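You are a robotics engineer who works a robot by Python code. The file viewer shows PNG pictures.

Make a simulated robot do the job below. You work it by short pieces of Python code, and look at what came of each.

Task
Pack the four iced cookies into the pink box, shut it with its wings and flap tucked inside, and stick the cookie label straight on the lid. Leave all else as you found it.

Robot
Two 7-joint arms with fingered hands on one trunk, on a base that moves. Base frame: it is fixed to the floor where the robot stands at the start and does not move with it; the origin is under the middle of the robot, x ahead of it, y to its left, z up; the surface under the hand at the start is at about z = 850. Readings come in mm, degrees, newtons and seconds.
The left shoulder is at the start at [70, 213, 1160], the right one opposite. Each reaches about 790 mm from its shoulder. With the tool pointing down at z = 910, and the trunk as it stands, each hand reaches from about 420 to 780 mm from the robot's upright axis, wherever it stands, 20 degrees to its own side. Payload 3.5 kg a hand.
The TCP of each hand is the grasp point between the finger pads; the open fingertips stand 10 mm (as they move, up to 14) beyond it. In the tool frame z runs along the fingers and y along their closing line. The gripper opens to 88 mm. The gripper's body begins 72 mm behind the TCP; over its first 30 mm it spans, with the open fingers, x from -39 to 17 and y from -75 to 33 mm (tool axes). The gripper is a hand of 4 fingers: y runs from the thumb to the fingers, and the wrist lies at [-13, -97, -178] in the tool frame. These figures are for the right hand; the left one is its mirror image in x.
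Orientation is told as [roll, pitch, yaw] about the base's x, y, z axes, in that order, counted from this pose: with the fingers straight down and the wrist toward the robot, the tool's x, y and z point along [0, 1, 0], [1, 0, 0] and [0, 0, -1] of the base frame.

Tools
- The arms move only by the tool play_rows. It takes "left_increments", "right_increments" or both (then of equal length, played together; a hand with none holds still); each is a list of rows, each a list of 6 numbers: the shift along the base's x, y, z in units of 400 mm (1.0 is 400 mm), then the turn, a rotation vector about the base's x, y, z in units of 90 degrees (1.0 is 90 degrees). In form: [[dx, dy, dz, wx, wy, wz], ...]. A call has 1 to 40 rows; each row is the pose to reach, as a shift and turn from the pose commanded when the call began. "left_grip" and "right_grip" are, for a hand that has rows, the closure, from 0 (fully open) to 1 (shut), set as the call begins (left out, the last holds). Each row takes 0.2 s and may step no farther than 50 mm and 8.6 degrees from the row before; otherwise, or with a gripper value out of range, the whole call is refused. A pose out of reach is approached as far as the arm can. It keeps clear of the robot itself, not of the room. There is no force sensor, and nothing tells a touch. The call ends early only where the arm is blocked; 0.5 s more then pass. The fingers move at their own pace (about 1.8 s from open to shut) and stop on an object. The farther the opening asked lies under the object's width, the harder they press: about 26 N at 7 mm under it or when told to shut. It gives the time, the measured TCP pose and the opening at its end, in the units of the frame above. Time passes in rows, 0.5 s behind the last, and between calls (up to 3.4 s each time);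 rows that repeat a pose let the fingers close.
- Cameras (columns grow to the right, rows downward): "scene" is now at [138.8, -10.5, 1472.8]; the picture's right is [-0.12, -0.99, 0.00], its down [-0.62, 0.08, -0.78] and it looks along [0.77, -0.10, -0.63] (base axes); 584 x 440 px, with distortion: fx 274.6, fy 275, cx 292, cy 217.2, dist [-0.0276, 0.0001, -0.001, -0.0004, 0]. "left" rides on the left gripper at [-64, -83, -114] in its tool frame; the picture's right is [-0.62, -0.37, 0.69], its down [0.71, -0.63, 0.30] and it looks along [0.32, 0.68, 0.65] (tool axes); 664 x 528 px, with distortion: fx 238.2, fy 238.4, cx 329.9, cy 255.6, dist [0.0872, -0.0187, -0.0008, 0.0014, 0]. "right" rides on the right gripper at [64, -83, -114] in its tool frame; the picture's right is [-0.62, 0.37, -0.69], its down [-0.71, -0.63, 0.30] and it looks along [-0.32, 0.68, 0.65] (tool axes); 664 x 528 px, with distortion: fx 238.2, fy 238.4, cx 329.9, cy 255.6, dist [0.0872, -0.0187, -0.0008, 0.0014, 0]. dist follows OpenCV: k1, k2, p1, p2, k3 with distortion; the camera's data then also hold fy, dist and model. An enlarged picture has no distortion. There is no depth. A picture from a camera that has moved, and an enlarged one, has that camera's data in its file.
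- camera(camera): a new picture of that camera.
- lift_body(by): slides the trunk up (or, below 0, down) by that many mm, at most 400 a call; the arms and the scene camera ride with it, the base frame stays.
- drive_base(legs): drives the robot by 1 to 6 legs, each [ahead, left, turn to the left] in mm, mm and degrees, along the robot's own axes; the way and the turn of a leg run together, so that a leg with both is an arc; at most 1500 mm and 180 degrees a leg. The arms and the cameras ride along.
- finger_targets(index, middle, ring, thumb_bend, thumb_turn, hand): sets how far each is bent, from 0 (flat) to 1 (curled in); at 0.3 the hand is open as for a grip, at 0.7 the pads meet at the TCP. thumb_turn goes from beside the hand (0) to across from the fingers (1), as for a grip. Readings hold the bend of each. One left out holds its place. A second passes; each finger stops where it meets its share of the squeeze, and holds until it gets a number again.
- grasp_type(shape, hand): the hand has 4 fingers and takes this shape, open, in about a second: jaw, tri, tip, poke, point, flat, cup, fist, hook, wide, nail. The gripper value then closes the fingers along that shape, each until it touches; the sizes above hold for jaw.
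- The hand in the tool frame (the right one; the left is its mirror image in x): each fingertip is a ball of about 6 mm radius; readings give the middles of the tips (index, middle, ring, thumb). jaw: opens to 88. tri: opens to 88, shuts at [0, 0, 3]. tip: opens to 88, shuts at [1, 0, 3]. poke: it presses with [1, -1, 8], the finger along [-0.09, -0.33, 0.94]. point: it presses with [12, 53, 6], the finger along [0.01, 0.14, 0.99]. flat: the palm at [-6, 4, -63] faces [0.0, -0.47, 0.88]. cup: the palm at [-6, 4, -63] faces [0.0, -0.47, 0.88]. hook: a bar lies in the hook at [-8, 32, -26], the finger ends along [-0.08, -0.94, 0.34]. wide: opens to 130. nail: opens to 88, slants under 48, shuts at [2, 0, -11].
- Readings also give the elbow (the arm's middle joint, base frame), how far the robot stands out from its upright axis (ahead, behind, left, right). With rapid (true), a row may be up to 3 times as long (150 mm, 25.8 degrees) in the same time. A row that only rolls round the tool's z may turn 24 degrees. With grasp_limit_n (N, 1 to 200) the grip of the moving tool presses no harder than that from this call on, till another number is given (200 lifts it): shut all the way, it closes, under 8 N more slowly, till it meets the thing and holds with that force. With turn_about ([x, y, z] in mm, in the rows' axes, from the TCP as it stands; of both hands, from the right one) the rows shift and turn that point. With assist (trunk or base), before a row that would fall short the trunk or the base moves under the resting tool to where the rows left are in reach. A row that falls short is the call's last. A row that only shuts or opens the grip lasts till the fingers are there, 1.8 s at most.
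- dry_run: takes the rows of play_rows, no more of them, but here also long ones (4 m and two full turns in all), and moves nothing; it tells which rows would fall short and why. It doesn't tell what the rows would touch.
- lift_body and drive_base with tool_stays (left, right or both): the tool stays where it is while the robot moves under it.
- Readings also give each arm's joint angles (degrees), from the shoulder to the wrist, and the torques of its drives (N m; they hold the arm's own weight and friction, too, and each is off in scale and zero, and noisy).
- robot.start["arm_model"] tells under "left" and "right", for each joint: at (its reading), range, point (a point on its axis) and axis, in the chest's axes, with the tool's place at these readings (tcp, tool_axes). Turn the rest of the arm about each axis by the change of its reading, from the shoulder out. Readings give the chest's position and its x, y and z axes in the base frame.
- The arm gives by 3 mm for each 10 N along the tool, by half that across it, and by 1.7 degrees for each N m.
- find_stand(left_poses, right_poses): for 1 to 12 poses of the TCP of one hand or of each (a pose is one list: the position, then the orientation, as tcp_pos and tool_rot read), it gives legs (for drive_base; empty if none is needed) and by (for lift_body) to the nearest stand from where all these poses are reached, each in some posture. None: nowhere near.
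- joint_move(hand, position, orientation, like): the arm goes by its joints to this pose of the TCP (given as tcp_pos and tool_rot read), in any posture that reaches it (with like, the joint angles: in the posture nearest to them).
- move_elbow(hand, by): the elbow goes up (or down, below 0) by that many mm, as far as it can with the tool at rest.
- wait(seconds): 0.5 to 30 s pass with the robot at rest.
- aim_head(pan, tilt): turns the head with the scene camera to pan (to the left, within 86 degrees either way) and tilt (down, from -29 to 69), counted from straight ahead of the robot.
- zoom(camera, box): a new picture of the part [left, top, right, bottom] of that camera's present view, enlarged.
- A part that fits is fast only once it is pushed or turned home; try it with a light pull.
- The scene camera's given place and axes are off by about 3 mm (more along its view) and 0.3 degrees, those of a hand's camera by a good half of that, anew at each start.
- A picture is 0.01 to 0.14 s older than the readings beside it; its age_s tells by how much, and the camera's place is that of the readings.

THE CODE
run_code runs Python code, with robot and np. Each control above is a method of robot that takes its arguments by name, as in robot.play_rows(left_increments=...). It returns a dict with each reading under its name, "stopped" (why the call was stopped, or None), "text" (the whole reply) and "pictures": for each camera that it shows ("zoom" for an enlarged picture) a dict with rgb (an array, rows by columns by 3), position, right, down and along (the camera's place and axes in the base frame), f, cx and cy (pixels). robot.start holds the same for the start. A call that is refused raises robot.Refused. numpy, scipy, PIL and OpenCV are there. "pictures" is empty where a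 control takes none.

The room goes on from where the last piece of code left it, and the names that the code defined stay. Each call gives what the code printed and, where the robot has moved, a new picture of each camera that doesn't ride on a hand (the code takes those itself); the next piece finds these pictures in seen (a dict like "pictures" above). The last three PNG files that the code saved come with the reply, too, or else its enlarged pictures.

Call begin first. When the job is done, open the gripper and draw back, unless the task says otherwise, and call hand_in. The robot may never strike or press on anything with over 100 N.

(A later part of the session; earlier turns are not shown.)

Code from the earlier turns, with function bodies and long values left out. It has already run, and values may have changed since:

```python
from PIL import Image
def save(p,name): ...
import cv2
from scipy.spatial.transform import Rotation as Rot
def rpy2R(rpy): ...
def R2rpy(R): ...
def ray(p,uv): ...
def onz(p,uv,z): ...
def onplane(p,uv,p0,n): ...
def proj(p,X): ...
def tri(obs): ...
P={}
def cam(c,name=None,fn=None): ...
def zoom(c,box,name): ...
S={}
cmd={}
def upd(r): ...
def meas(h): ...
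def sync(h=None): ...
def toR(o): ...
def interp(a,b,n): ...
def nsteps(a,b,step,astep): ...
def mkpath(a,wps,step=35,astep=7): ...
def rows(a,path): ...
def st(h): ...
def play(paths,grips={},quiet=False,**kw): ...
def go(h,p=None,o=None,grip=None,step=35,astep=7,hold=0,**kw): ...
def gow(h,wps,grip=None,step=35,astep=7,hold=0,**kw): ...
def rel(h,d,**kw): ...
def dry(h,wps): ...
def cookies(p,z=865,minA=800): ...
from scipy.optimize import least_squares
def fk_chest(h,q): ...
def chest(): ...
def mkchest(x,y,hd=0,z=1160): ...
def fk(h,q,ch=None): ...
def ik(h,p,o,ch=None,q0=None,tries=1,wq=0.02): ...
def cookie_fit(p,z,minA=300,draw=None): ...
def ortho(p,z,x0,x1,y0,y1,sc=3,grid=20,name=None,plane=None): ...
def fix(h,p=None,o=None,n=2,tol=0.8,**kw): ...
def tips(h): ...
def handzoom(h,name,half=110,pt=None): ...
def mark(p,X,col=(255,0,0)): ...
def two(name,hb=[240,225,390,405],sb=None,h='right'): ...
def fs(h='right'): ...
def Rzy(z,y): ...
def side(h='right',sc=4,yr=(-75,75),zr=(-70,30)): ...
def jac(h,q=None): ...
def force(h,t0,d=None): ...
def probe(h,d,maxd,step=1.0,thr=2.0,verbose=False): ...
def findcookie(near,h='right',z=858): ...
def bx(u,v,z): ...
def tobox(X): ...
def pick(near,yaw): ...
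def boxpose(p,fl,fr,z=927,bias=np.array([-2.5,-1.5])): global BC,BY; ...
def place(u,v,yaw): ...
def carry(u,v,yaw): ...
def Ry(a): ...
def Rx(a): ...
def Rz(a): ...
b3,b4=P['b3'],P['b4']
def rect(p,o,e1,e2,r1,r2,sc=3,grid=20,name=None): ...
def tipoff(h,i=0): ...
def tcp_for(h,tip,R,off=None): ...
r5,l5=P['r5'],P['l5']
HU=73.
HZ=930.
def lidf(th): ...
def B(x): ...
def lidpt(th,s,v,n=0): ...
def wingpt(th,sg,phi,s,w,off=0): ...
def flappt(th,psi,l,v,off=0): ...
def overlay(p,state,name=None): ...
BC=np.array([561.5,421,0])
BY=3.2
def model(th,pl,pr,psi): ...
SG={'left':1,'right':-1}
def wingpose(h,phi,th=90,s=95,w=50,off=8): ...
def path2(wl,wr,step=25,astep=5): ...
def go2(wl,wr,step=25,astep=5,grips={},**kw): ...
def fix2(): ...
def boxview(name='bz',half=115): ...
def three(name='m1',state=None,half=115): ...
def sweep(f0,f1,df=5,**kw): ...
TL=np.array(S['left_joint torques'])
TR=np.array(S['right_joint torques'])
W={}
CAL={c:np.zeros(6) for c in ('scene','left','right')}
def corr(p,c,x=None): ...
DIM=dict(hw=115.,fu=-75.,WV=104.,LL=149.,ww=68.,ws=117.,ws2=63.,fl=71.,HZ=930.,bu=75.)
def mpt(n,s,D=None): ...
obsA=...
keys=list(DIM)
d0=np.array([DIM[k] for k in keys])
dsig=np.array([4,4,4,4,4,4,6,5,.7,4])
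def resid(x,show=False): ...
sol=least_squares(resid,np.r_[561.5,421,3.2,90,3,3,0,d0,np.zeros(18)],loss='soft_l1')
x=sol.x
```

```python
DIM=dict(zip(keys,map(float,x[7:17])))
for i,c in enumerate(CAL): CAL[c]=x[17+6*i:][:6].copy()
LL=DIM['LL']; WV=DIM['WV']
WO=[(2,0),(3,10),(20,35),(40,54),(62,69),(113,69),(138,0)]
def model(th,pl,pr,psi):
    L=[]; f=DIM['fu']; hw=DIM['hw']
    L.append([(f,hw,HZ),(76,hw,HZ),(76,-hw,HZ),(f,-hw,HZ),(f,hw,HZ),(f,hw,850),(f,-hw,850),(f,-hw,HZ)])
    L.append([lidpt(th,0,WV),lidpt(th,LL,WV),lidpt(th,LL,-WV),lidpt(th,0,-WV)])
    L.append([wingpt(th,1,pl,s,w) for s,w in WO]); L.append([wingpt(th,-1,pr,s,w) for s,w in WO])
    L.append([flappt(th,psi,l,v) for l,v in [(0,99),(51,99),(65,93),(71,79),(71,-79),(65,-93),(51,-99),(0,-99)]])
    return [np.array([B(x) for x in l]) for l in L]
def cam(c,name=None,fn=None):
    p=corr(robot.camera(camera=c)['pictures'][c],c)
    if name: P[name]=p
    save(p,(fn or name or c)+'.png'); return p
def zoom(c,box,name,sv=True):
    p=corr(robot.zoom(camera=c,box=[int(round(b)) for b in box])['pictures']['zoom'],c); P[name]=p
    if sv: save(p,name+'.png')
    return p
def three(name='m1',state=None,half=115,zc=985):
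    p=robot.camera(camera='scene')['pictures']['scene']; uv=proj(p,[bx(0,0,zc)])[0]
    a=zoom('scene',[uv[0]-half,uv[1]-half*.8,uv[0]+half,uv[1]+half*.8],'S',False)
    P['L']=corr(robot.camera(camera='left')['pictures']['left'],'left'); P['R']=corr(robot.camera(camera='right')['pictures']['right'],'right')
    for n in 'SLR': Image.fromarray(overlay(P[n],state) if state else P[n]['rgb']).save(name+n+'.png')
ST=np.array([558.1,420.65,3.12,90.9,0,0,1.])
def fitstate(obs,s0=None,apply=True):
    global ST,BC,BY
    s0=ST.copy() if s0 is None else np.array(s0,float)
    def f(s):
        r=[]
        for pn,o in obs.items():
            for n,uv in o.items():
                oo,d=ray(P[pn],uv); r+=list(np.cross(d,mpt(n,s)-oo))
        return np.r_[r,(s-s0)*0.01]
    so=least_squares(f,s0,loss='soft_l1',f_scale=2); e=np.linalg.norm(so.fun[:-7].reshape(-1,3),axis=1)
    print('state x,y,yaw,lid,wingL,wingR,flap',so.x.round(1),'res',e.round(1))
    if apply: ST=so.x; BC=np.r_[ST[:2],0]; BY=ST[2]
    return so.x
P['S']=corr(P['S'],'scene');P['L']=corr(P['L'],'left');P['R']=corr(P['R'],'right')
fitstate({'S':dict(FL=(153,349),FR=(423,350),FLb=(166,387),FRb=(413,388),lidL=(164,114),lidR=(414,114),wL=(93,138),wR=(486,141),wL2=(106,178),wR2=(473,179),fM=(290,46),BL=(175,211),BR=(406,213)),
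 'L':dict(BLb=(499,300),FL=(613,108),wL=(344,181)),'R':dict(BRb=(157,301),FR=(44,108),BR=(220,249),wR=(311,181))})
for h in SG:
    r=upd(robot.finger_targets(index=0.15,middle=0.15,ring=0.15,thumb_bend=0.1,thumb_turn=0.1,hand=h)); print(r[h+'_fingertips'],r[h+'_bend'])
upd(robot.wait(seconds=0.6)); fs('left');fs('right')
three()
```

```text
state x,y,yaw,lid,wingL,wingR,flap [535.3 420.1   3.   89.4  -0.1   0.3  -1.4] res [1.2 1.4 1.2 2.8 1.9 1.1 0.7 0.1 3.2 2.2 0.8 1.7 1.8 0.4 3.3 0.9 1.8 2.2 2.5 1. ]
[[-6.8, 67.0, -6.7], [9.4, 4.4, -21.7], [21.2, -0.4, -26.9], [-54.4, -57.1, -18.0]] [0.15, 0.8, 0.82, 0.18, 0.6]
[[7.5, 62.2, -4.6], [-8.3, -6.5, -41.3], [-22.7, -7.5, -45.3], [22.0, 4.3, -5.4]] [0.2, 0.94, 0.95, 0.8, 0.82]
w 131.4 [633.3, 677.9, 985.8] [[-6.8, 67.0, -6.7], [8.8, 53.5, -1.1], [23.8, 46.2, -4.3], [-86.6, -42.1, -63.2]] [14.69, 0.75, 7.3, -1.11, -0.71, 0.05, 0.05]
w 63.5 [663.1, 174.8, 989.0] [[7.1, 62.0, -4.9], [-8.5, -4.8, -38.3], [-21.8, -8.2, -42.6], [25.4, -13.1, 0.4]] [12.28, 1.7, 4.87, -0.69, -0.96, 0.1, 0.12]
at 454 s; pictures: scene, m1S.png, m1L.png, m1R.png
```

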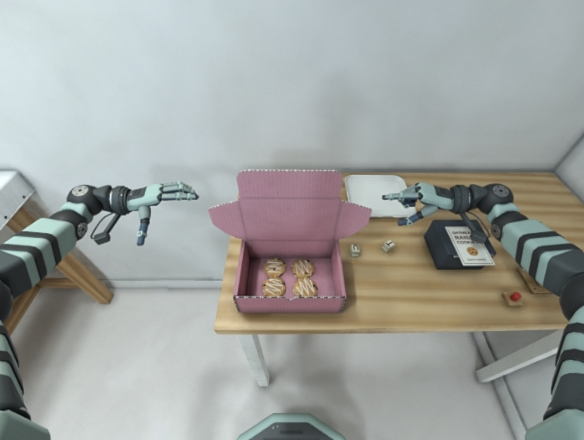

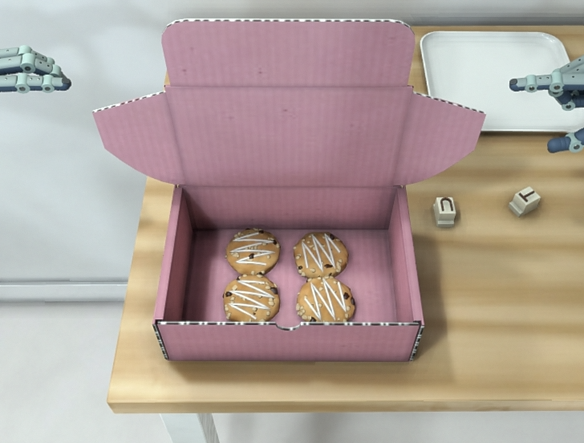

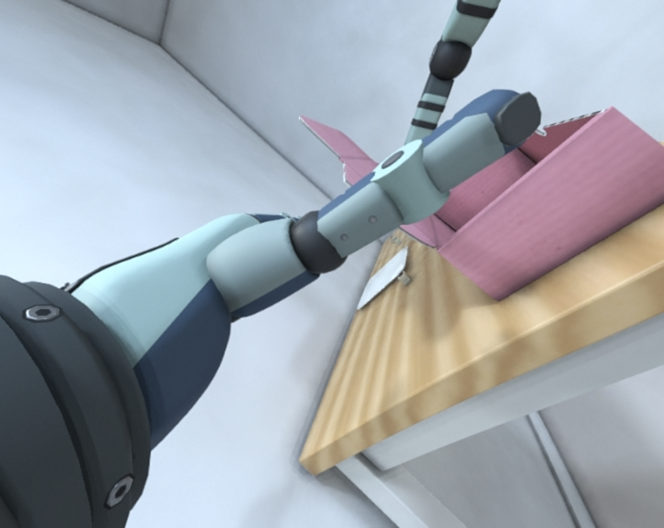

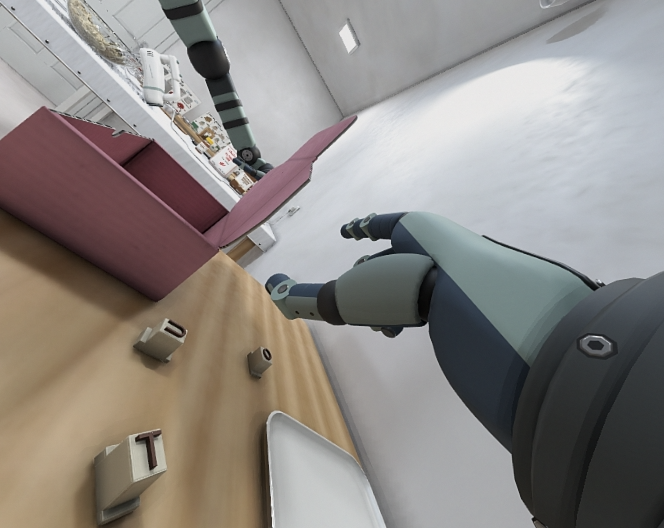

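```python
upd(robot.wait(seconds=2)); fs('left');fs('right')
def Rshake(h,al,tilt=0):
    sg=SG[h]; a=np.radians(al)
    z=np.array([np.cos(a),-sg*np.sin(a),0]); y=np.array([np.sin(a),sg*np.cos(a),0])
    return Rz(BY)@Ry(tilt)@Rzy(z,y)
ch=mkchest(-90,387,3,1160)
for h in SG:
    for tilt in (0,20):
        q0=S[h+'_joint angles']
        for tip in [(100,230),(85,170),(40,140),(25,110),(36,70)]:
            R=Rshake(h,50,tilt); p=tcp_for(h,bx(tip[0],SG[h]*tip[1],1030),R,[0,67,-7])
            q,e=ik(h,p,R,ch,q0=q0); q0=q; print(h,tilt,tip,q.round(0),round(e,1),[x.round(0) for x in fk(h,q,ch)[2][3::2]])
```

```text
w 131.4 [633.3, 677.9, 985.8] [[-6.8, 67.0, -6.7], [9.1, 71.1, -2.3], [25.1, 68.3, -8.2], [-86.6, -42.1, -63.2]] [14.83, 0.71, 7.24, -1.15, -0.71, 0.03, 0.06]
w 116.3 [663.1, 174.8, 989.0] [[6.5, 65.4, -6.4], [-9.1, 0.1, -26.4], [-22.2, -2.4, -30.2], [34.8, -62.9, -9.6]] [12.41, 1.69, 4.74, -0.71, -0.95, 0.1, 0.09]
left 0 (100, 230) [ 62.  50.  99.  92. -21.  24. -20.] 0.0 [array([ 143.,  821., 1065.]), array([ 387.,  668., 1017.])]
left 0 (85, 170) [ 61.  44.  97.  96. -26.  32. -26.] 0.0 [array([ 160.,  799., 1052.]), array([ 375.,  607., 1017.])]
left 0 (40, 140) [ 58.  44.  95. 106. -35.  40. -35.] 0.0 [array([ 155.,  798., 1041.]), array([ 332.,  575., 1017.])]
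left 0 (25, 110) [ 57.  40.  94. 108. -42.  44. -42.] 0.0 [array([ 165.,  780., 1030.]), array([ 318.,  544., 1017.])]
left 0 (36, 70) [ 58.  32.  93. 103. -43.  46. -44.] 0.0 [array([ 187.,  745., 1022.]), array([ 331.,  505., 1017.])]
left 20 (100, 230) [82. 53. 93. 95. 17. 28. 10.] 0.0 [array([ 155.,  830., 1134.]), array([ 397.,  669., 1099.])]
left 20 (85, 170) [82. 47. 94. 99. 19. 38. 13.] 0.0 [array([ 176.,  810., 1131.]), array([ 385.,  608., 1099.])]
left 20 (40, 140) [ 81.  47.  94. 110.  22.  48.  18.] 0.0 [array([ 174.,  812., 1130.]), array([ 341.,  576., 1099.])]
left 20 (25, 110) [ 81.  43.  95. 113.  26.  54.  21.] 0.0 [array([ 188.,  797., 1127.]), array([ 328.,  545., 1099.])]
left 20 (36, 70) [ 81.  35.  96. 107.  28.  56.  22.] 0.0 [array([ 213.,  763., 1123.]), array([ 341.,  506., 1099.])]
right 0 (100, 230) [ 65.  50.  94.  92. -23.  24. -18.] 0.0 [array([ 190.,  -21., 1072.]), array([ 414.,  158., 1017.])]
right 0 (85, 170) [ 64.  44.  93.  96. -27.  33. -24.] 0.0 [array([ 206.,    3., 1061.]), array([ 396.,  217., 1017.])]
right 0 (40, 140) [ 61.  44.  91. 106. -37.  41. -33.] 0.0 [array([ 201.,    4., 1050.]), array([ 349.,  244., 1017.])]
right 0 (25, 110) [ 60.  40.  90. 108. -43.  45. -40.] 0.0 [array([ 210.,   22., 1039.]), array([ 332.,  274., 1017.])]
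right 0 (36, 70) [ 61.  32.  90. 102. -44.  47. -42.] 0.0 [array([ 228.,   59., 1032.]), array([ 341.,  314., 1017.])]
right 20 (100, 230) [85. 52. 89. 95. 16. 28. 11.] 0.0 [array([ 201.,  -28., 1142.]), array([ 424.,  158., 1099.])]
right 20 (85, 170) [85. 47. 90. 99. 18. 38. 15.] 0.0 [array([ 220.,   -6., 1140.]), array([ 405.,  217., 1099.])]
right 20 (40, 140) [ 84.  47.  90. 110.  22.  48.  19.] 0.0 [array([ 219.,   -7., 1139.]), array([ 359.,  245., 1099.])]
right 20 (25, 110) [ 84.  43.  91. 113.  25.  53.  23.] 0.0 [array([ 231.,    9., 1136.]), array([ 342.,  274., 1099.])]
right 20 (36, 70) [ 84.  35.  92. 107.  28.  56.  25.] 0.0 [array([ 252.,   45., 1133.]), array([ 351.,  315., 1099.])]
at 456 s; pictures: scene
```

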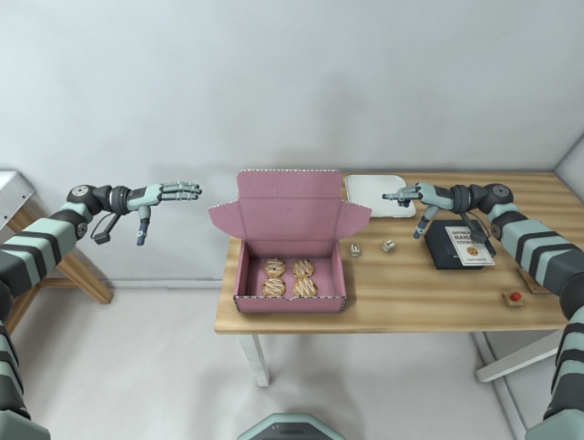

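```python
go2([(cmd['left'][0]+[0,20,30],None)],[(cmd['right'][0]+[0,-20,30],None)],grasp_limit_n=200)
r=upd(robot.finger_targets(index=0.15,middle=0.15,ring=0.15,thumb_bend=0.1,thumb_turn=0.1,hand='right')); upd(robot.wait(seconds=3)); fs('right')
r=upd(robot.drive_base(legs=[[-170,0,0]])); print(r['stopped'], r['robot x, y, heading']); sync()
upd(robot.aim_head(pan=0,tilt=40)); sync()
W={}
for h in SG:
    R=Rshake(h,50); W[h]=[(tcp_for(h,bx(0,SG[h]*240,1040),R,[0,67,-7]),R),(tcp_for(h,bx(95,SG[h]*215,1020),R,[0,67,-7]),R)]
    dry(h,W[h])
```

```text
left pos [ 632.2  698.3 1017.8] rot [  0.  -45.  -78.1] w 131.4 err [-1.2  1.   1. ] q [ 84  54  75  53 -24 -80 -83]
right pos [ 662.4  155.8 1018.8] rot [  0.1 -45.   84.8] w 121.8 err [-0.2  2.6  1.5] q [ 84  53  73  52 -33 -80 -75]
w 130.5 [662.5, 156.0, 1018.4] [[6.7, 66.7, -7.1], [-9.0, 70.6, -1.8], [-25.2, 67.7, -7.6], [87.7, -41.5, -62.6]] [12.16, 1.36, 4.87, -0.84, -0.87, 0.11, 0.11]
None [-91.5, 380.5, 3.3]
every row is in reach
left fingertips at the last pose, as now bent (base frame): [[619.0, 640.0, 1027.0], [625.0, 639.0, 1011.0], [619.0, 642.0, 995.0], [501.0, 607.0, 1107.0]]
every row is in reach
right fingertips at the last pose, as now bent (base frame): [[641.0, 211.0, 1027.0], [647.0, 213.0, 1011.0], [641.0, 210.0, 995.0], [521.0, 232.0, 1108.0]]
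at 464 s; pictures: scene
```

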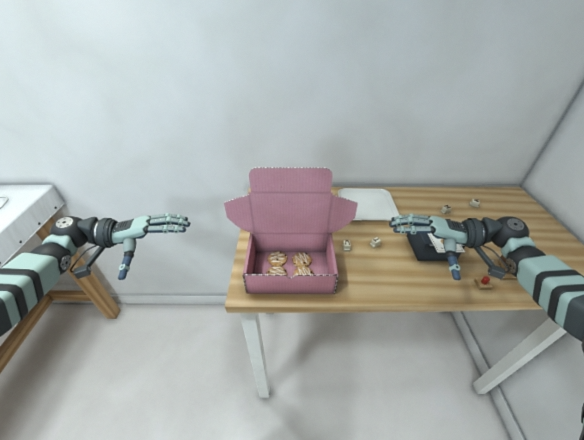

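```python
def shake(h,u,v,al=50,z=1026):
    R=Rshake(h,al); return tcp_for(h,bx(u,SG[h]*v,z),R,[0,67,-7]),R
assert go2([shake('left',0,240,z=1045),shake('left',95,200)],[shake('right',0,240,z=1045),shake('right',95,200)],step=20,astep=5)
fix2(); print([tobox(tips(h)[:3]) for h in SG])
three(state=ST[3:],half=100)
```

```text
left pos [ 576.5  574.6 1025. ] rot [-90.   -0.1  42.9] w 131.4 err [ 1.   0.6 -1. ] q [ 58  47 104  93 -22  26 -25]
right pos [ 589.6  271.  1025.8] rot [ 89.9   0.2 -37. ] w 131.4 err [-1.8 -0.2 -0.2] q [ 64  48  94  95 -26  30 -22]
left pos [ 573.7  574.  1027.3] rot [-90.   -0.1  43.3] w 131.4 err [-1.8  0.   1.3] q [ 57  47 104  94 -22  27 -26]
right pos [ 593.1  271.  1027.4] rot [ 90.2   0.  -37. ] w 131.4 err [ 1.7 -0.2  1.4] q [ 64  47  94  94 -26  29 -22]
[array([[ 93.2, 200.1],
       [ 99.2, 199.4],
       [ 93.3, 202.1]]), array([[  96.3, -200.2],
       [ 102.7, -198.7],
       [  96.8, -201.2]])]
Traceback (most recent call last):
  File "code61", line 6, in <module>
    three(state=ST[3:],half=100)
    ~~~~~^^^^^^^^^^^^^^^^^^^^^^^
  File "code58", line 25, in three
    for n in 'SLR': Image.fromarray(overlay(P[n],state) if state else P[n]['rgb']).save(name+n+'.png')
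                                                           ^^^^^
ValueError: The truth value of an array with more than one element is ambiguous. Use a.any() or a.all()
at 472 s; pictures: scene, 612_zoom.png
```

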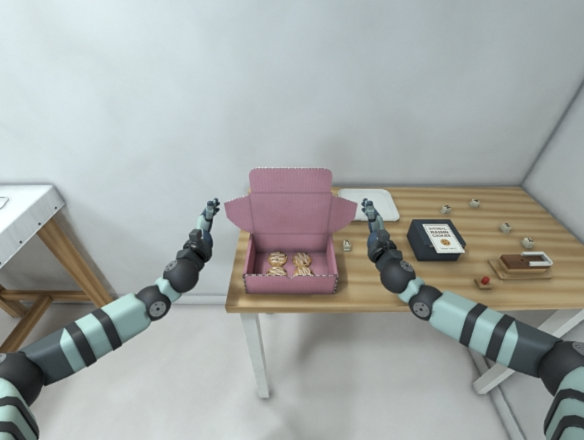

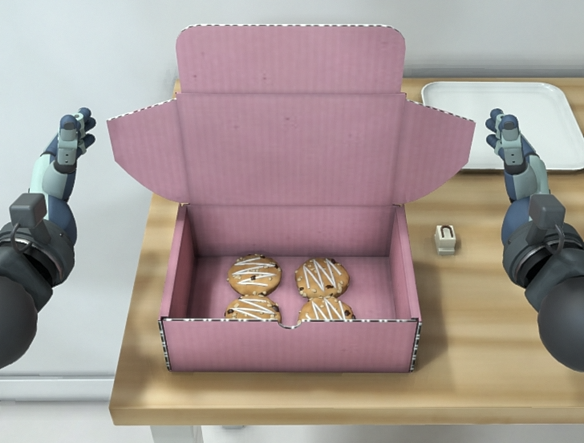

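```python
def three(name='m1',state=None,half=115,zc=985):
    p=robot.camera(camera='scene')['pictures']['scene']; uv=proj(p,[bx(0,0,zc)])[0]
    a=zoom('scene',[uv[0]-half,uv[1]-half*.8,uv[0]+half,uv[1]+half*.8],'S',False)
    P['L']=corr(robot.camera(camera='left')['pictures']['left'],'left'); P['R']=corr(robot.camera(camera='right')['pictures']['right'],'right')
    for n in 'SLR': Image.fromarray(overlay(P[n],state) if state is not None else P[n]['rgb']).save(name+n+'.png')
three(state=ST[3:],half=100)
```

```text
at 472 s; pictures: m1S.png, m1L.png, m1R.png
```

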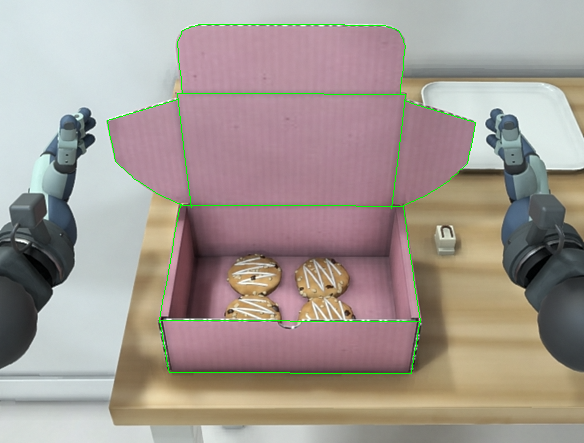

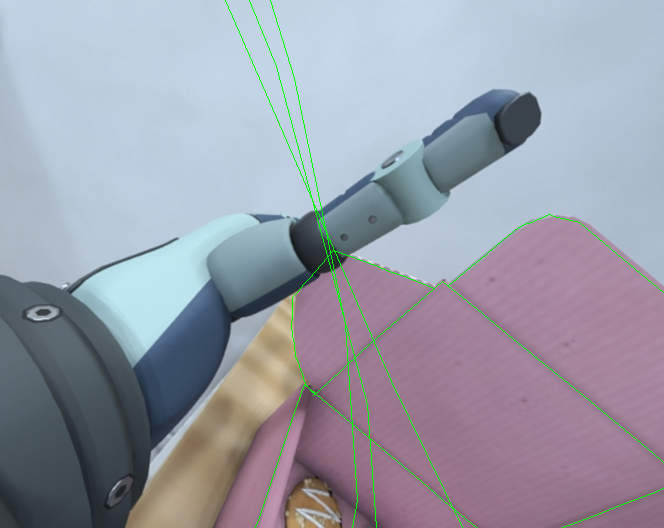

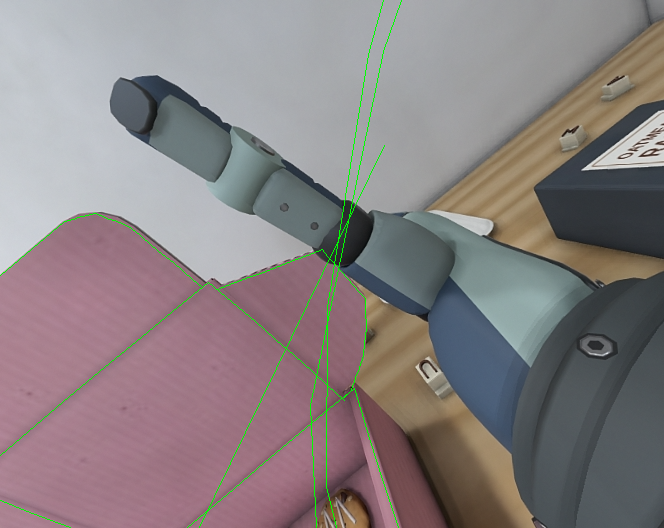

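```python
def overlay(p,state,name=None):
    im=p['rgb'].copy()
    for l in model(*state):
        D=np.vstack([np.linspace(a,b,8) for a,b in zip(l[:-1],l[1:])]); E=D-p['position']
        ok=(E@p['along'])>0.45*np.linalg.norm(E,axis=1); uv=proj(p,D)
        for i in range(len(uv)-1):
            if ok[i] and ok[i+1] and np.abs(uv[i:i+2]).max()<3000: cv2.line(im,tuple(np.round(uv[i]).astype(int)),tuple(np.round(uv[i+1]).astype(int)),(0,255,0),1)
    if name: Image.fromarray(im).save(name+'.png')
    return im
def sh2(L,**kw): return go2([shake('left',*x) for x in L],[shake('right',*x) for x in L],**kw)
sh2([(95,170)],step=6); TL=np.array(S['left_joint torques']);TR=np.array(S['right_joint torques'])
def ff(): print('F',force('left',TL),force('right',TR))
three('m1',ST[3:],90)
sh2([(95,165)],step=2); ff()
sh2([(86,161)],step=2); ff()
three('m2',ST[3:],90)
```

```text
left pos [ 575.9  545.9 1027.4] rot [-90.   -0.1  43.3] w 132.4 err [-1.1  1.9  1.4] q [ 58  43 102  94 -24  30 -28]
right pos [ 590.9  298.9 1025.3] rot [ 90.2  -0.1 -37.3] w 131.8 err [ 1.  -2.3 -0.7] q [ 64  43  93  94 -28  33 -24]
left pos [ 575.2  543.  1027.3] rot [-90.1   0.1  43.6] w 132.1 err [-2.1  4.   1.3] q [ 58  43 102  94 -24  31 -28]
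right pos [ 591.1  303.5 1025. ] rot [ 90.2  -0.2 -37.5] w 134.7 err [ 1.5 -2.7 -1. ] q [ 64  42  93  93 -29  33 -24]
F [1.92 4.05 0.66] [-0.63 -5.08  0.59]
left pos [ 568.3  540.  1027.3] rot [-90.1   0.   44. ] w 130.6 err [-0.2  5.5  1.3] q [ 58  43 102  96 -26  33 -29]
right pos [ 583.2  303.4 1025.2] rot [ 89.8  -0.3 -38. ] w 136.4 err [ 2.8 -6.3 -0.8] q [ 64  43  92  96 -30  35 -26]
F [6.14 6.28 0.67] [ 0.61 -8.16 -1.09]
at 476 s; pictures: scene, m2S.png, m2L.png, m2R.png
```

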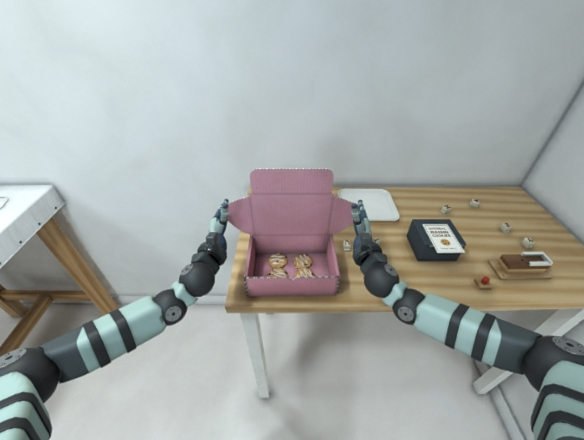

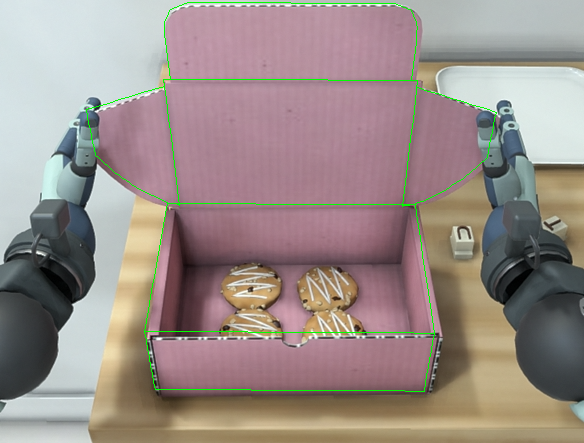

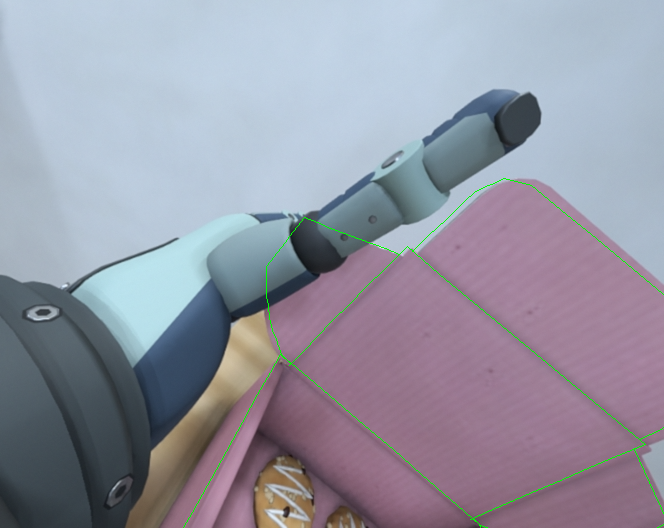

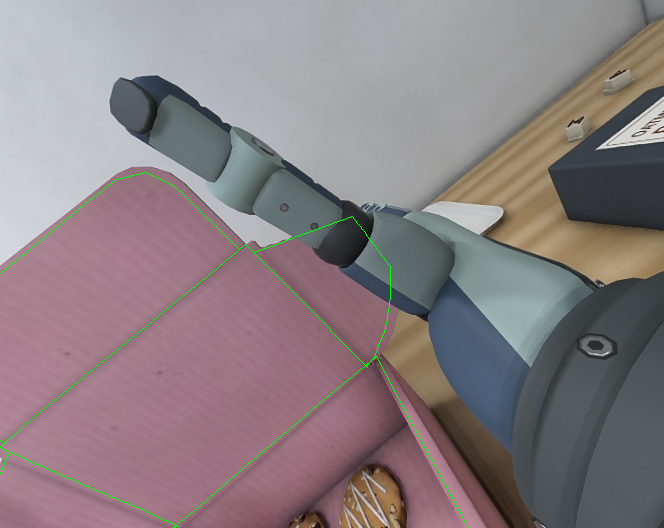

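```python
fitstate({'S':dict(FL=(148,336),FR=(441,337),FLb=(158,394),FRb=(430,394),lidL=(165,83),lidR=(421,84),fM=(292,6),BL=(168,206),BR=(418,207)),'L':dict(lidL=(409,248),lidR=(650,447),BL=(281,360)),'R':dict(lidR=(251,241),BR=(377,355))})
p=corr(robot.camera(camera='scene')['pictures']['scene'],'scene')
ims=[]
for sg in (1,-1):
    uv=proj(p,[B(wingpt(90,sg,0,80,45))])[0]; z=zoom('scene',[uv[0]-36,uv[1]-36,uv[0]+36,uv[1]+36],'tmp',False); ims.append(overlay(z,(ST[3],0,0,0)))
Image.fromarray(np.hstack(ims)).save('m1.png'); fs('left');fs('right')
overlay(P['L'],(ST[3],0,0,0),'o1');overlay(P['R'],(ST[3],0,0,0),'o2');
```

```text
state x,y,yaw,lid,wingL,wingR,flap [531.5 416.6   3.7  89.6  -0.1   0.3   0.5] res [0.3 1.8 0.6 1.1 1.2 2.2 1.1 1.  0.7 1.8 1.3 1.3 2.6 2.1]
w 130.6 [568.3, 540.0, 1027.3] [[-10.7, 69.6, -7.5], [9.1, 71.1, -2.3], [25.1, 68.3, -8.2], [-86.6, -42.1, -63.2]] [13.59, -3.63, 6.28, 9.21, 0.27, -1.86, -0.28]
w 136.4 [583.2, 303.4, 1025.2] [[8.6, 80.2, -18.5], [-8.9, 69.0, -2.0], [-25.4, 69.9, -9.0], [88.0, -42.2, -63.4]] [12.24, -4.25, 5.62, 5.89, -0.49, -2.36, 0.11]
at 476 s; pictures: m1.png, o1.png, o2.png
```

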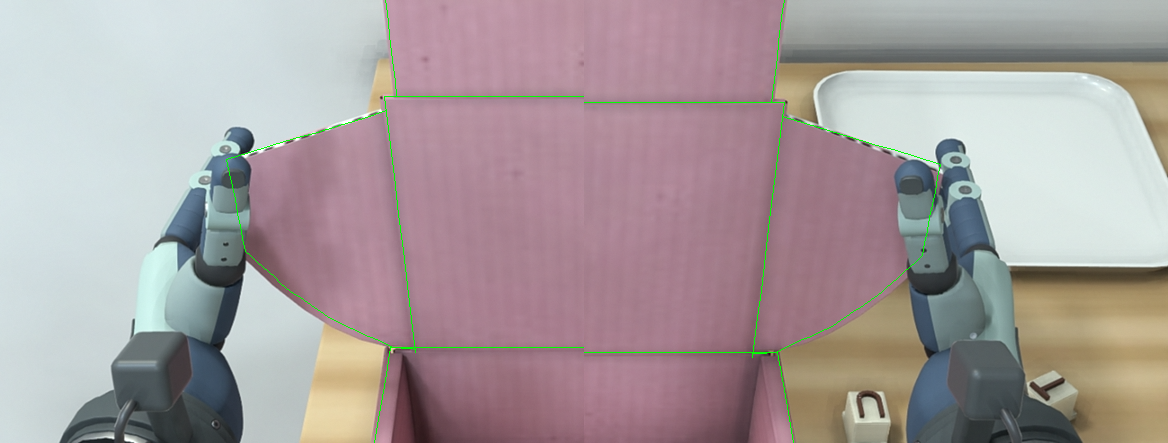

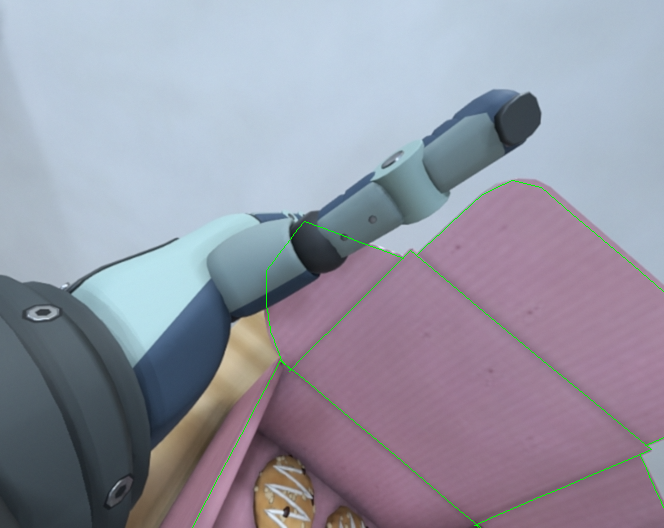

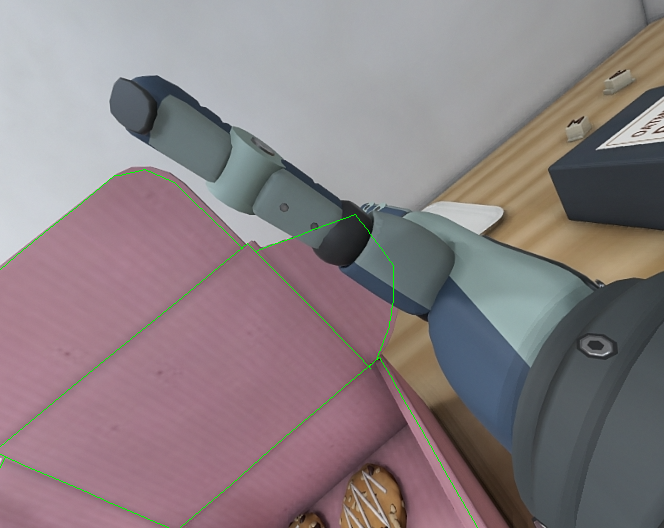

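```python
sh2([(90,175),(90,215)],step=5)
three('m1',None,90)
for h in SG: upd(robot.grasp_type(shape='jaw',hand=h))
upd(robot.wait(seconds=2)); fs('left');fs('right')
def wgrip(h,phi,play=0,w=24,s=95,th=None):
    th=ST[3] if th is None else th
    return B(wingpt(th,SG[h],phi,s,w,0)),Rshake(h,90-phi-play)
for bxx in (-90,-20,30):
    ch=mkchest(bxx,380.5+(bxx+90)*0.055,3.3,1160)
    for h in ('right',):
        q0=S[h+'_joint angles']
        for phi,pl,w in ((0,0,110),(0,0,24),(30,15,24),(58,15,24)):
            q,e=ik(h,*wgrip(h,phi,pl,w),ch,q0=q0); q0=q; print(bxx,h,phi,q.round(0),round(e,1),[x.round(0) for x in fk(h,q,ch)[2][3::2]])
```

```text
left pos [ 562.7  584.2 1026. ] rot [-90.1  -0.1  43.8] w 130.6 err [-1.2 -1.4  0. ] q [ 57  50 103  97 -23  28 -25]
right pos [ 585.6  254.  1025.9] rot [ 89.7  -0.3 -36.4] w 136.4 err [ 0.3  0.9 -0.1] q [ 64  51  93  96 -25  27 -20]
w 87.9 [562.9, 584.4, 1026.0] [[-4.7, 49.1, 1.6], [9.5, 49.7, 3.4], [23.3, 49.6, -0.3], [-0.5, -50.5, 0.1]] [13.43, 2.44, 9.01, 3.0, -1.02, -0.24, -0.02]
w 80.0 [585.8, 254.3, 1025.9] [[4.5, 49.3, 1.7], [-9.3, 50.3, 3.0], [-24.3, 51.1, -0.8], [0.4, -49.5, 1.7]] [11.38, 2.58, 6.4, 1.59, -1.4, -0.27, 0.03]
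-90 right 0 [ 71.  34.  97.  32.  -7. -56.  -9.] 0.1 [array([ 246.,   47., 1081.]), array([ 532.,   24., 1012.])]
-90 right 0 [ 71.  33.  96.  48.  -7. -40. -11.] 0.0 [array([ 246.,   48., 1079.]), array([ 527.,  110., 1012.])]
-90 right 30 [ 61.  40.  98.  91. -28.  36. -28.] 0.0 [array([ 214.,   17., 1044.]), array([ 410.,  226., 1012.])]
-90 right 58 [ 60.  17.  92.  78. -78.  61. -67.] 0.0 [array([ 244.,  130., 1014.]), array([ 390.,  331., 1012.])]
-20 right 0 [ 69.  54.  91.  68. -14. -40.  -7.] 0.0 [array([ 256.,  -36., 1092.]), array([ 532.,   24., 1012.])]
-20 right 0 [ 70.  49.  90.  77. -13. -26. -10.] 0.0 [array([ 273.,  -17., 1088.]), array([ 527.,  110., 1012.])]
-20 right 30 [ 59.  47.  91. 108. -42.  43. -37.] 0.0 [array([ 261.,  -10., 1047.]), array([ 410.,  226., 1012.])]
-20 right 58 [  34.    9.  122.   99.  -82.   37. -104.] 0.0 [array([237., 163., 923.]), array([ 390.,  331., 1012.])]
30 right 0 [ 68.  64.  90.  84. -16. -34.  -9.] 0.0 [array([ 267.,  -66., 1101.]), array([ 532.,   24., 1012.])]
30 right 0 [ 68.  58.  89.  92. -14. -20. -13.] 0.0 [array([ 291.,  -46., 1094.]), array([ 527.,  110., 1012.])]
30 right 30 [ 52.  50.  92. 119. -54.  44. -51.] 0.0 [array([ 291.,  -18., 1031.]), array([ 410.,  226., 1012.])]
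30 right 58 [  22.    5.  128.  112.  -82.   28. -117.] 0.0 [array([238., 182., 893.]), array([ 390.,  331., 1012.])]
at 483 s; pictures: scene, m1S.png, m1L.png, m1R.png
```

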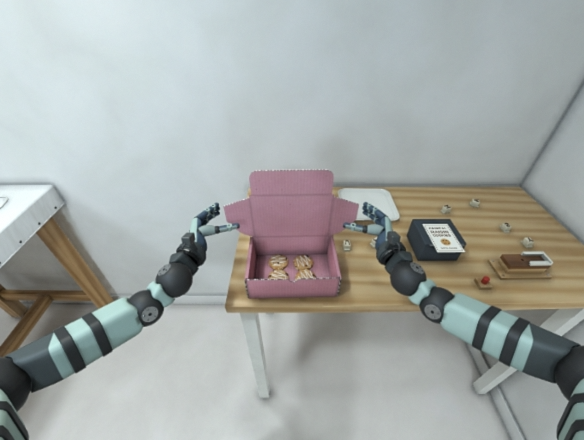

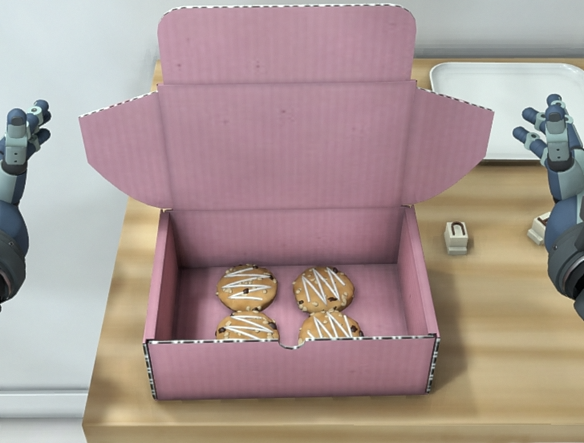

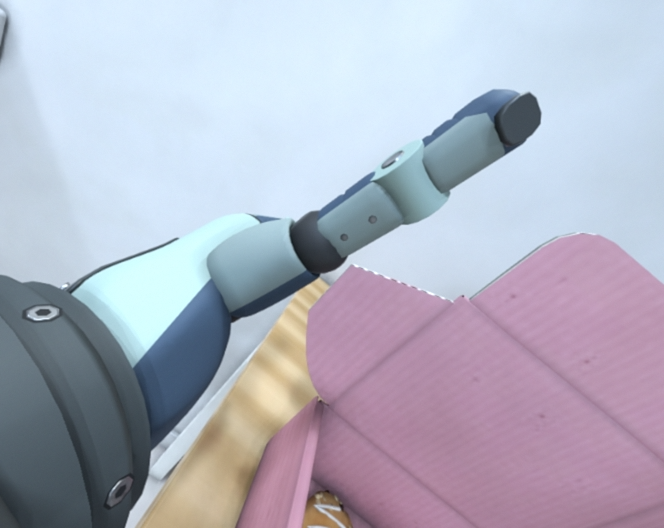

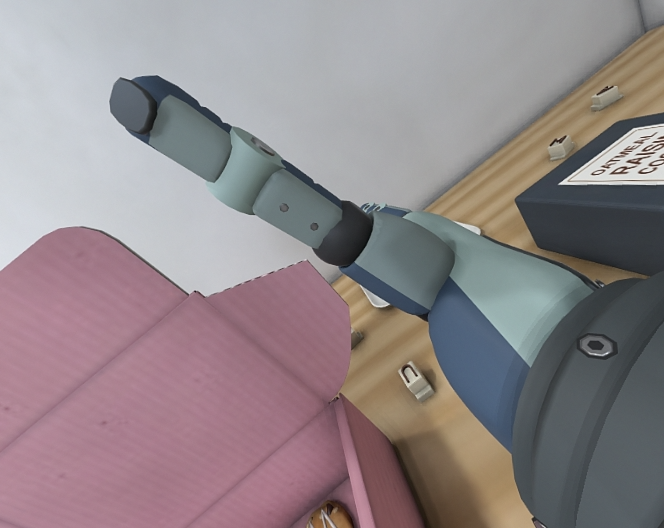

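```python
fitstate({'S':dict(FL=(143,341),FR=(440,338),FLb=(154,399),FRb=(430,394),lidL=(158,86),lidR=(417,82),fM=(287,7),BL=(162,209),BR=(414,206),wL=(79,118),wR=(494,111),wL2=(88,163),wR2=(483,158)),'L':dict(lidL=(465,296),BL=(320,400),wL=(353,265)),'R':dict(lidR=(194,292),BR=(339,395),wR=(307,261))})
W={h:[(bx(45,SG[h]*205,1025),Rshake(h,65)),wgrip(h,0,5,95)] for h in SG}
for h in SG: dry(h,W[h]+[wgrip(h,0,5,24),wgrip(h,20,15),wgrip(h,40,15),wgrip(h,56,15)])
assert go2(W['left'],W['right'],step=15,astep=4,grips={'left':0.35,'right':0.35})
assert go2([wgrip('left',0,5,24)],[wgrip('right',0,5,24)],step=10)
fix2()
three('m1',ST[3:],90)
```

```text
state x,y,yaw,lid,wingL,wingR,flap [524.5 414.2   4.7  89.3   1.1   0.3   0.4] res [1.4 1.9 1.  2.3 1.6 0.8 1.  0.7 1.  0.4 1.  0.6 2.5 1.3 2.9 2.1 1.4 1.1 0.5]
every row is in reach
left fingertips at the last pose, as now bent (base frame): [[580.0, 583.0, 1031.0], [581.0, 583.0, 1017.0], [578.0, 584.0, 1003.0], [554.0, 487.0, 1027.0]]
every row is in reach
right fingertips at the last pose, as now bent (base frame): [[608.0, 259.0, 1030.0], [610.0, 258.0, 1016.0], [607.0, 256.0, 1001.0], [567.0, 349.0, 1024.0]]
left pos [ 579.2  617.4 1026.5] rot [-89.8   0.    9.7] w 57.2 err [-0.5 -1.1  1.5] q [ 68  46 100  61  -6 -34 -12]
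right pos [ 614.6  222.9 1025.1] rot [89.9 -0.2 -0.1] w 57.0 err [2.2 1.1 0.1] q [ 72  41  92  49 -14 -42  -5]
left pos [ 584.4  547.7 1025.4] rot [-90.    0.1   9.7] w 57.2 err [-1.2 -0.   0.4] q [ 67  42 101  68  -5 -23 -15]
right pos [ 607.5  294.9 1025.2] rot [89.9 -0.2 -0.2] w 57.0 err [0.9 2.3 0.2] q [ 72  38  89  59 -14 -30  -7]
left pos [ 585.7  547.  1025.6] rot [-90.    0.1   9.7] w 57.2 err [ 0.1 -0.7  0.6] q [ 67  41 101  67  -5 -23 -15]
right pos [ 605.4  291.7 1024.3] rot [90.  -0.2 -0.3] w 57.0 err [-1.2 -0.9 -0.7] q [ 72  39  89  59 -14 -30  -7]
at 490 s; pictures: scene, m1S.png, m1L.png, m1R.png
```

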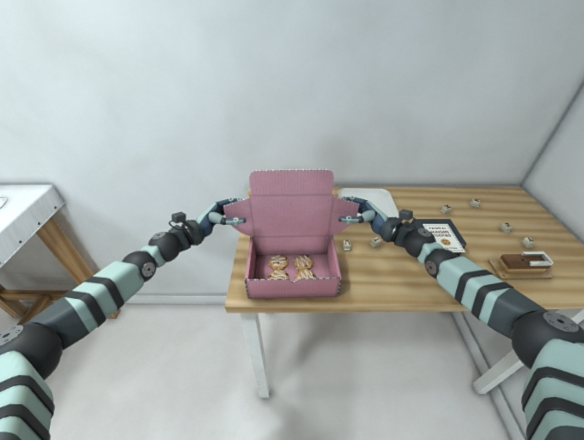

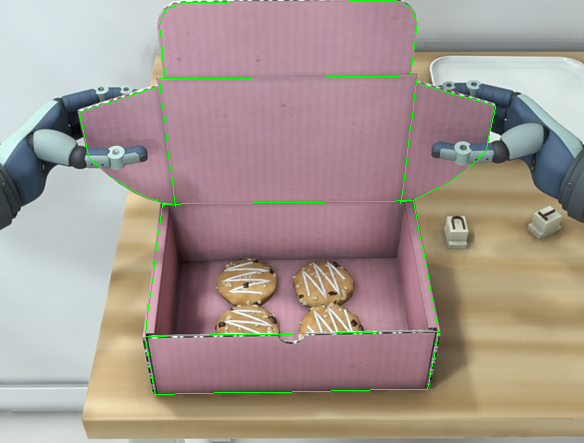

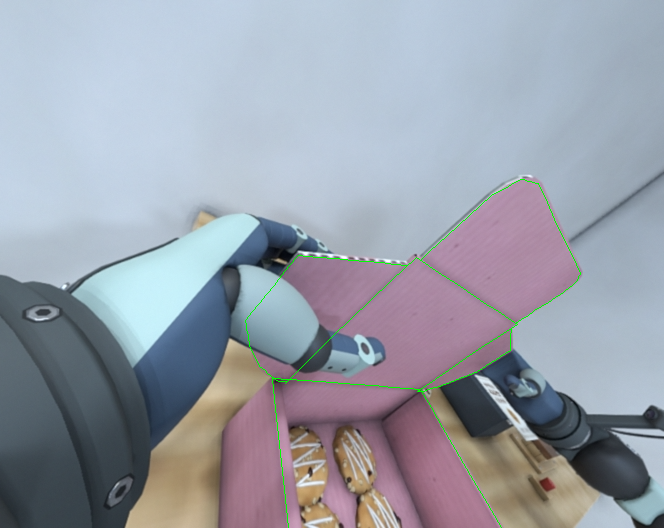

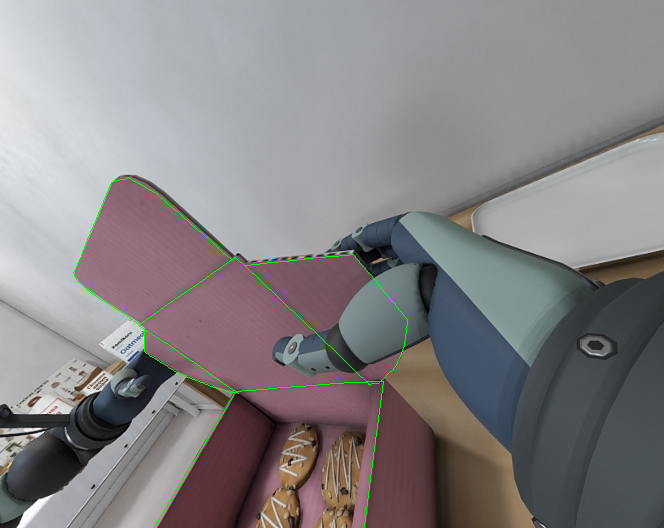

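```python
play({h:[cmd[h]]*8 for h in SG},{'left':1,'right':1},grasp_limit_n=10); fs('left');fs('right')
TL=np.array(S['left_joint torques']);TR=np.array(S['right_joint torques'])
three('m1',ST[3:],90)
L=[(0,10),(2,15),(6,15),(10,15),(15,15),(20,15),(25,15)]
go2([wgrip('left',*x) for x in L],[wgrip('right',*x) for x in L],astep=2.5); fs('left');fs('right')
three('m2',(ST[3],25,25,0),90)
```

```text
left pos [ 586.1  547.2 1025.4] rot [-89.8   0.    9.8] w 0.1 err [ 0.5 -0.5  0.4] q [ 67  41 101  67  -5 -23 -15]
right pos [ 608.   291.3 1024.4] rot [90.  -0.3 -0.2] w 0.7 err [ 1.4 -1.3 -0.6] q [ 72  39  89  59 -14 -30  -7]
w 0.1 [586.1, 547.2, 1025.4] [[-5.7, 2.2, 2.9], [9.0, 2.8, 2.8], [22.6, 2.2, 1.1], [0.3, -9.2, 2.3]] [16.69, 1.68, 8.84, 1.93, -1.24, -0.16, 0.04]
w 0.7 [608.0, 291.3, 1024.4] [[3.7, 4.1, 2.7], [-9.1, 4.8, 2.3], [-23.8, 3.8, 1.6], [0.1, -6.8, 2.4]] [13.31, 2.19, 4.96, 0.46, -1.21, -0.11, 0.07]
left pos [ 574.   545.2 1025.7] rot [-90.   -0.2  44.8] w 0.1 err [-1.6  0.5  0.8] q [ 57  42 103  94 -26  32 -30]
right pos [ 596.1  292.  1023.6] rot [ 89.7   0.  -35.1] w 0.2 err [-0.2 -2.  -1.3] q [ 65  45  93  92 -25  29 -21]
w 0.1 [574.0, 545.2, 1025.7] [[-5.7, 2.2, 2.9], [9.0, 2.8, 2.8], [23.0, 2.6, 0.1], [0.3, -9.2, 2.3]] [14.44, -0.24, 8.77, 4.55, -0.99, -0.62, -0.01]
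w 0.2 [596.1, 292.0, 1023.6] [[6.0, 4.7, 2.7], [-10.1, 3.3, 2.7], [-23.8, 3.8, 1.6], [0.5, -8.0, 2.6]] [12.01, 0.26, 6.15, 2.56, -1.3, -0.51, -0.04]
at 497 s; pictures: scene, m2S.png, m2L.png, m2R.png
```

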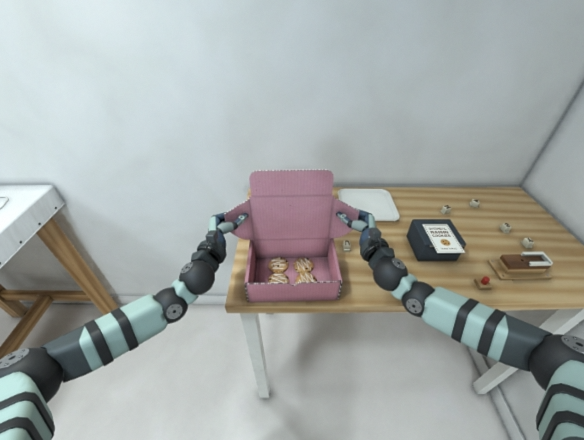

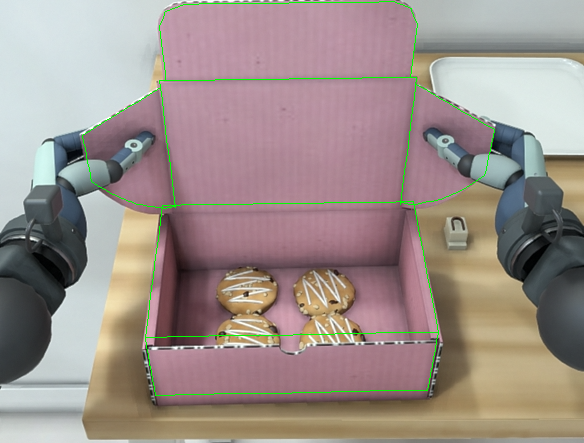

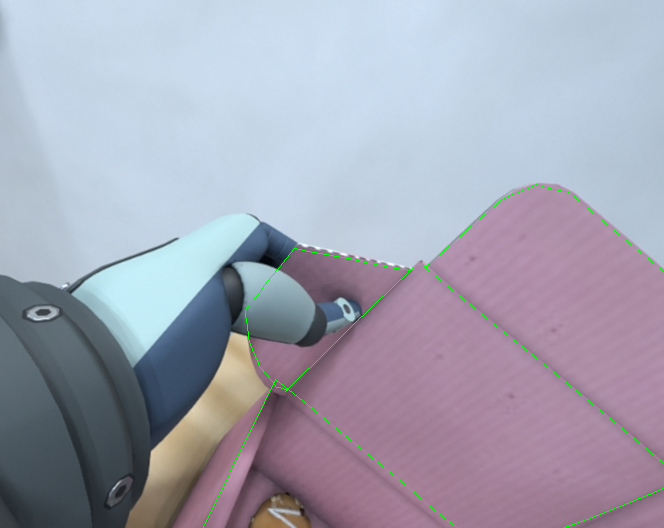

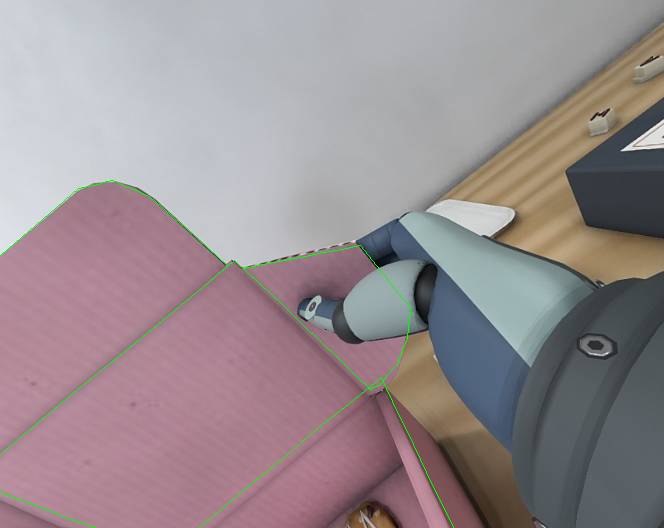

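```python
BC0=BC.copy(); BY0=BY
BC=BC0+np.array([26,3,0]); BY=3.8
go2([wgrip('left',25,15)],[wgrip('right',25,15)],step=3)
L=[(30,16),(35,17),(40,17),(45,17),(50,17),(55,17)]
ok=go2([wgrip('left',*x) for x in L],[wgrip('right',*x) for x in L],astep=2.5); fs('left');fs('right')
three('m2',(ST[3],55,55,0),90)
```

```text
left pos [ 604.7  547.2 1025.6] rot [-90.    0.   44.1] w 0.1 err [1.  0.4 0.7] q [ 60  39 103  87 -21  28 -26]
right pos [ 620.4  295.9 1024.1] rot [ 90.   -0.1 -36.2] w 1.1 err [ 0.   0.  -0.8] q [ 66  41  94  85 -23  27 -20]
left pos [ 596.   538.8 1024.8] rot [-90.1   0.   76. ] w 0.1 err [1.2 0.6 0. ] q [ 63  17  89  75 -71  63 -58]
right pos [ 608.1  302.5 1024.4] rot [ 89.8   0.1 -68. ] w 1.0 err [-2.3 -0.7 -0.4] q [ 68  20  82  78 -67  67 -49]
w 0.1 [596.0, 538.8, 1024.8] [[-5.7, 2.2, 2.9], [9.0, 2.5, 2.9], [22.1, 1.9, -0.4], [-1.2, -9.2, 1.7]] [16.04, -2.33, 6.38, 3.41, 0.04, -0.64, 0.01]
w 1.0 [608.1, 302.5, 1024.4] [[4.1, 5.0, 2.8], [-8.6, 4.9, 2.7], [-23.5, 3.3, 1.3], [-0.2, -8.3, 1.7]] [12.58, -1.17, 4.41, 1.52, -0.27, -0.38, -0.08]
at 503 s; pictures: scene, m2S.png, m2L.png, m2R.png
```

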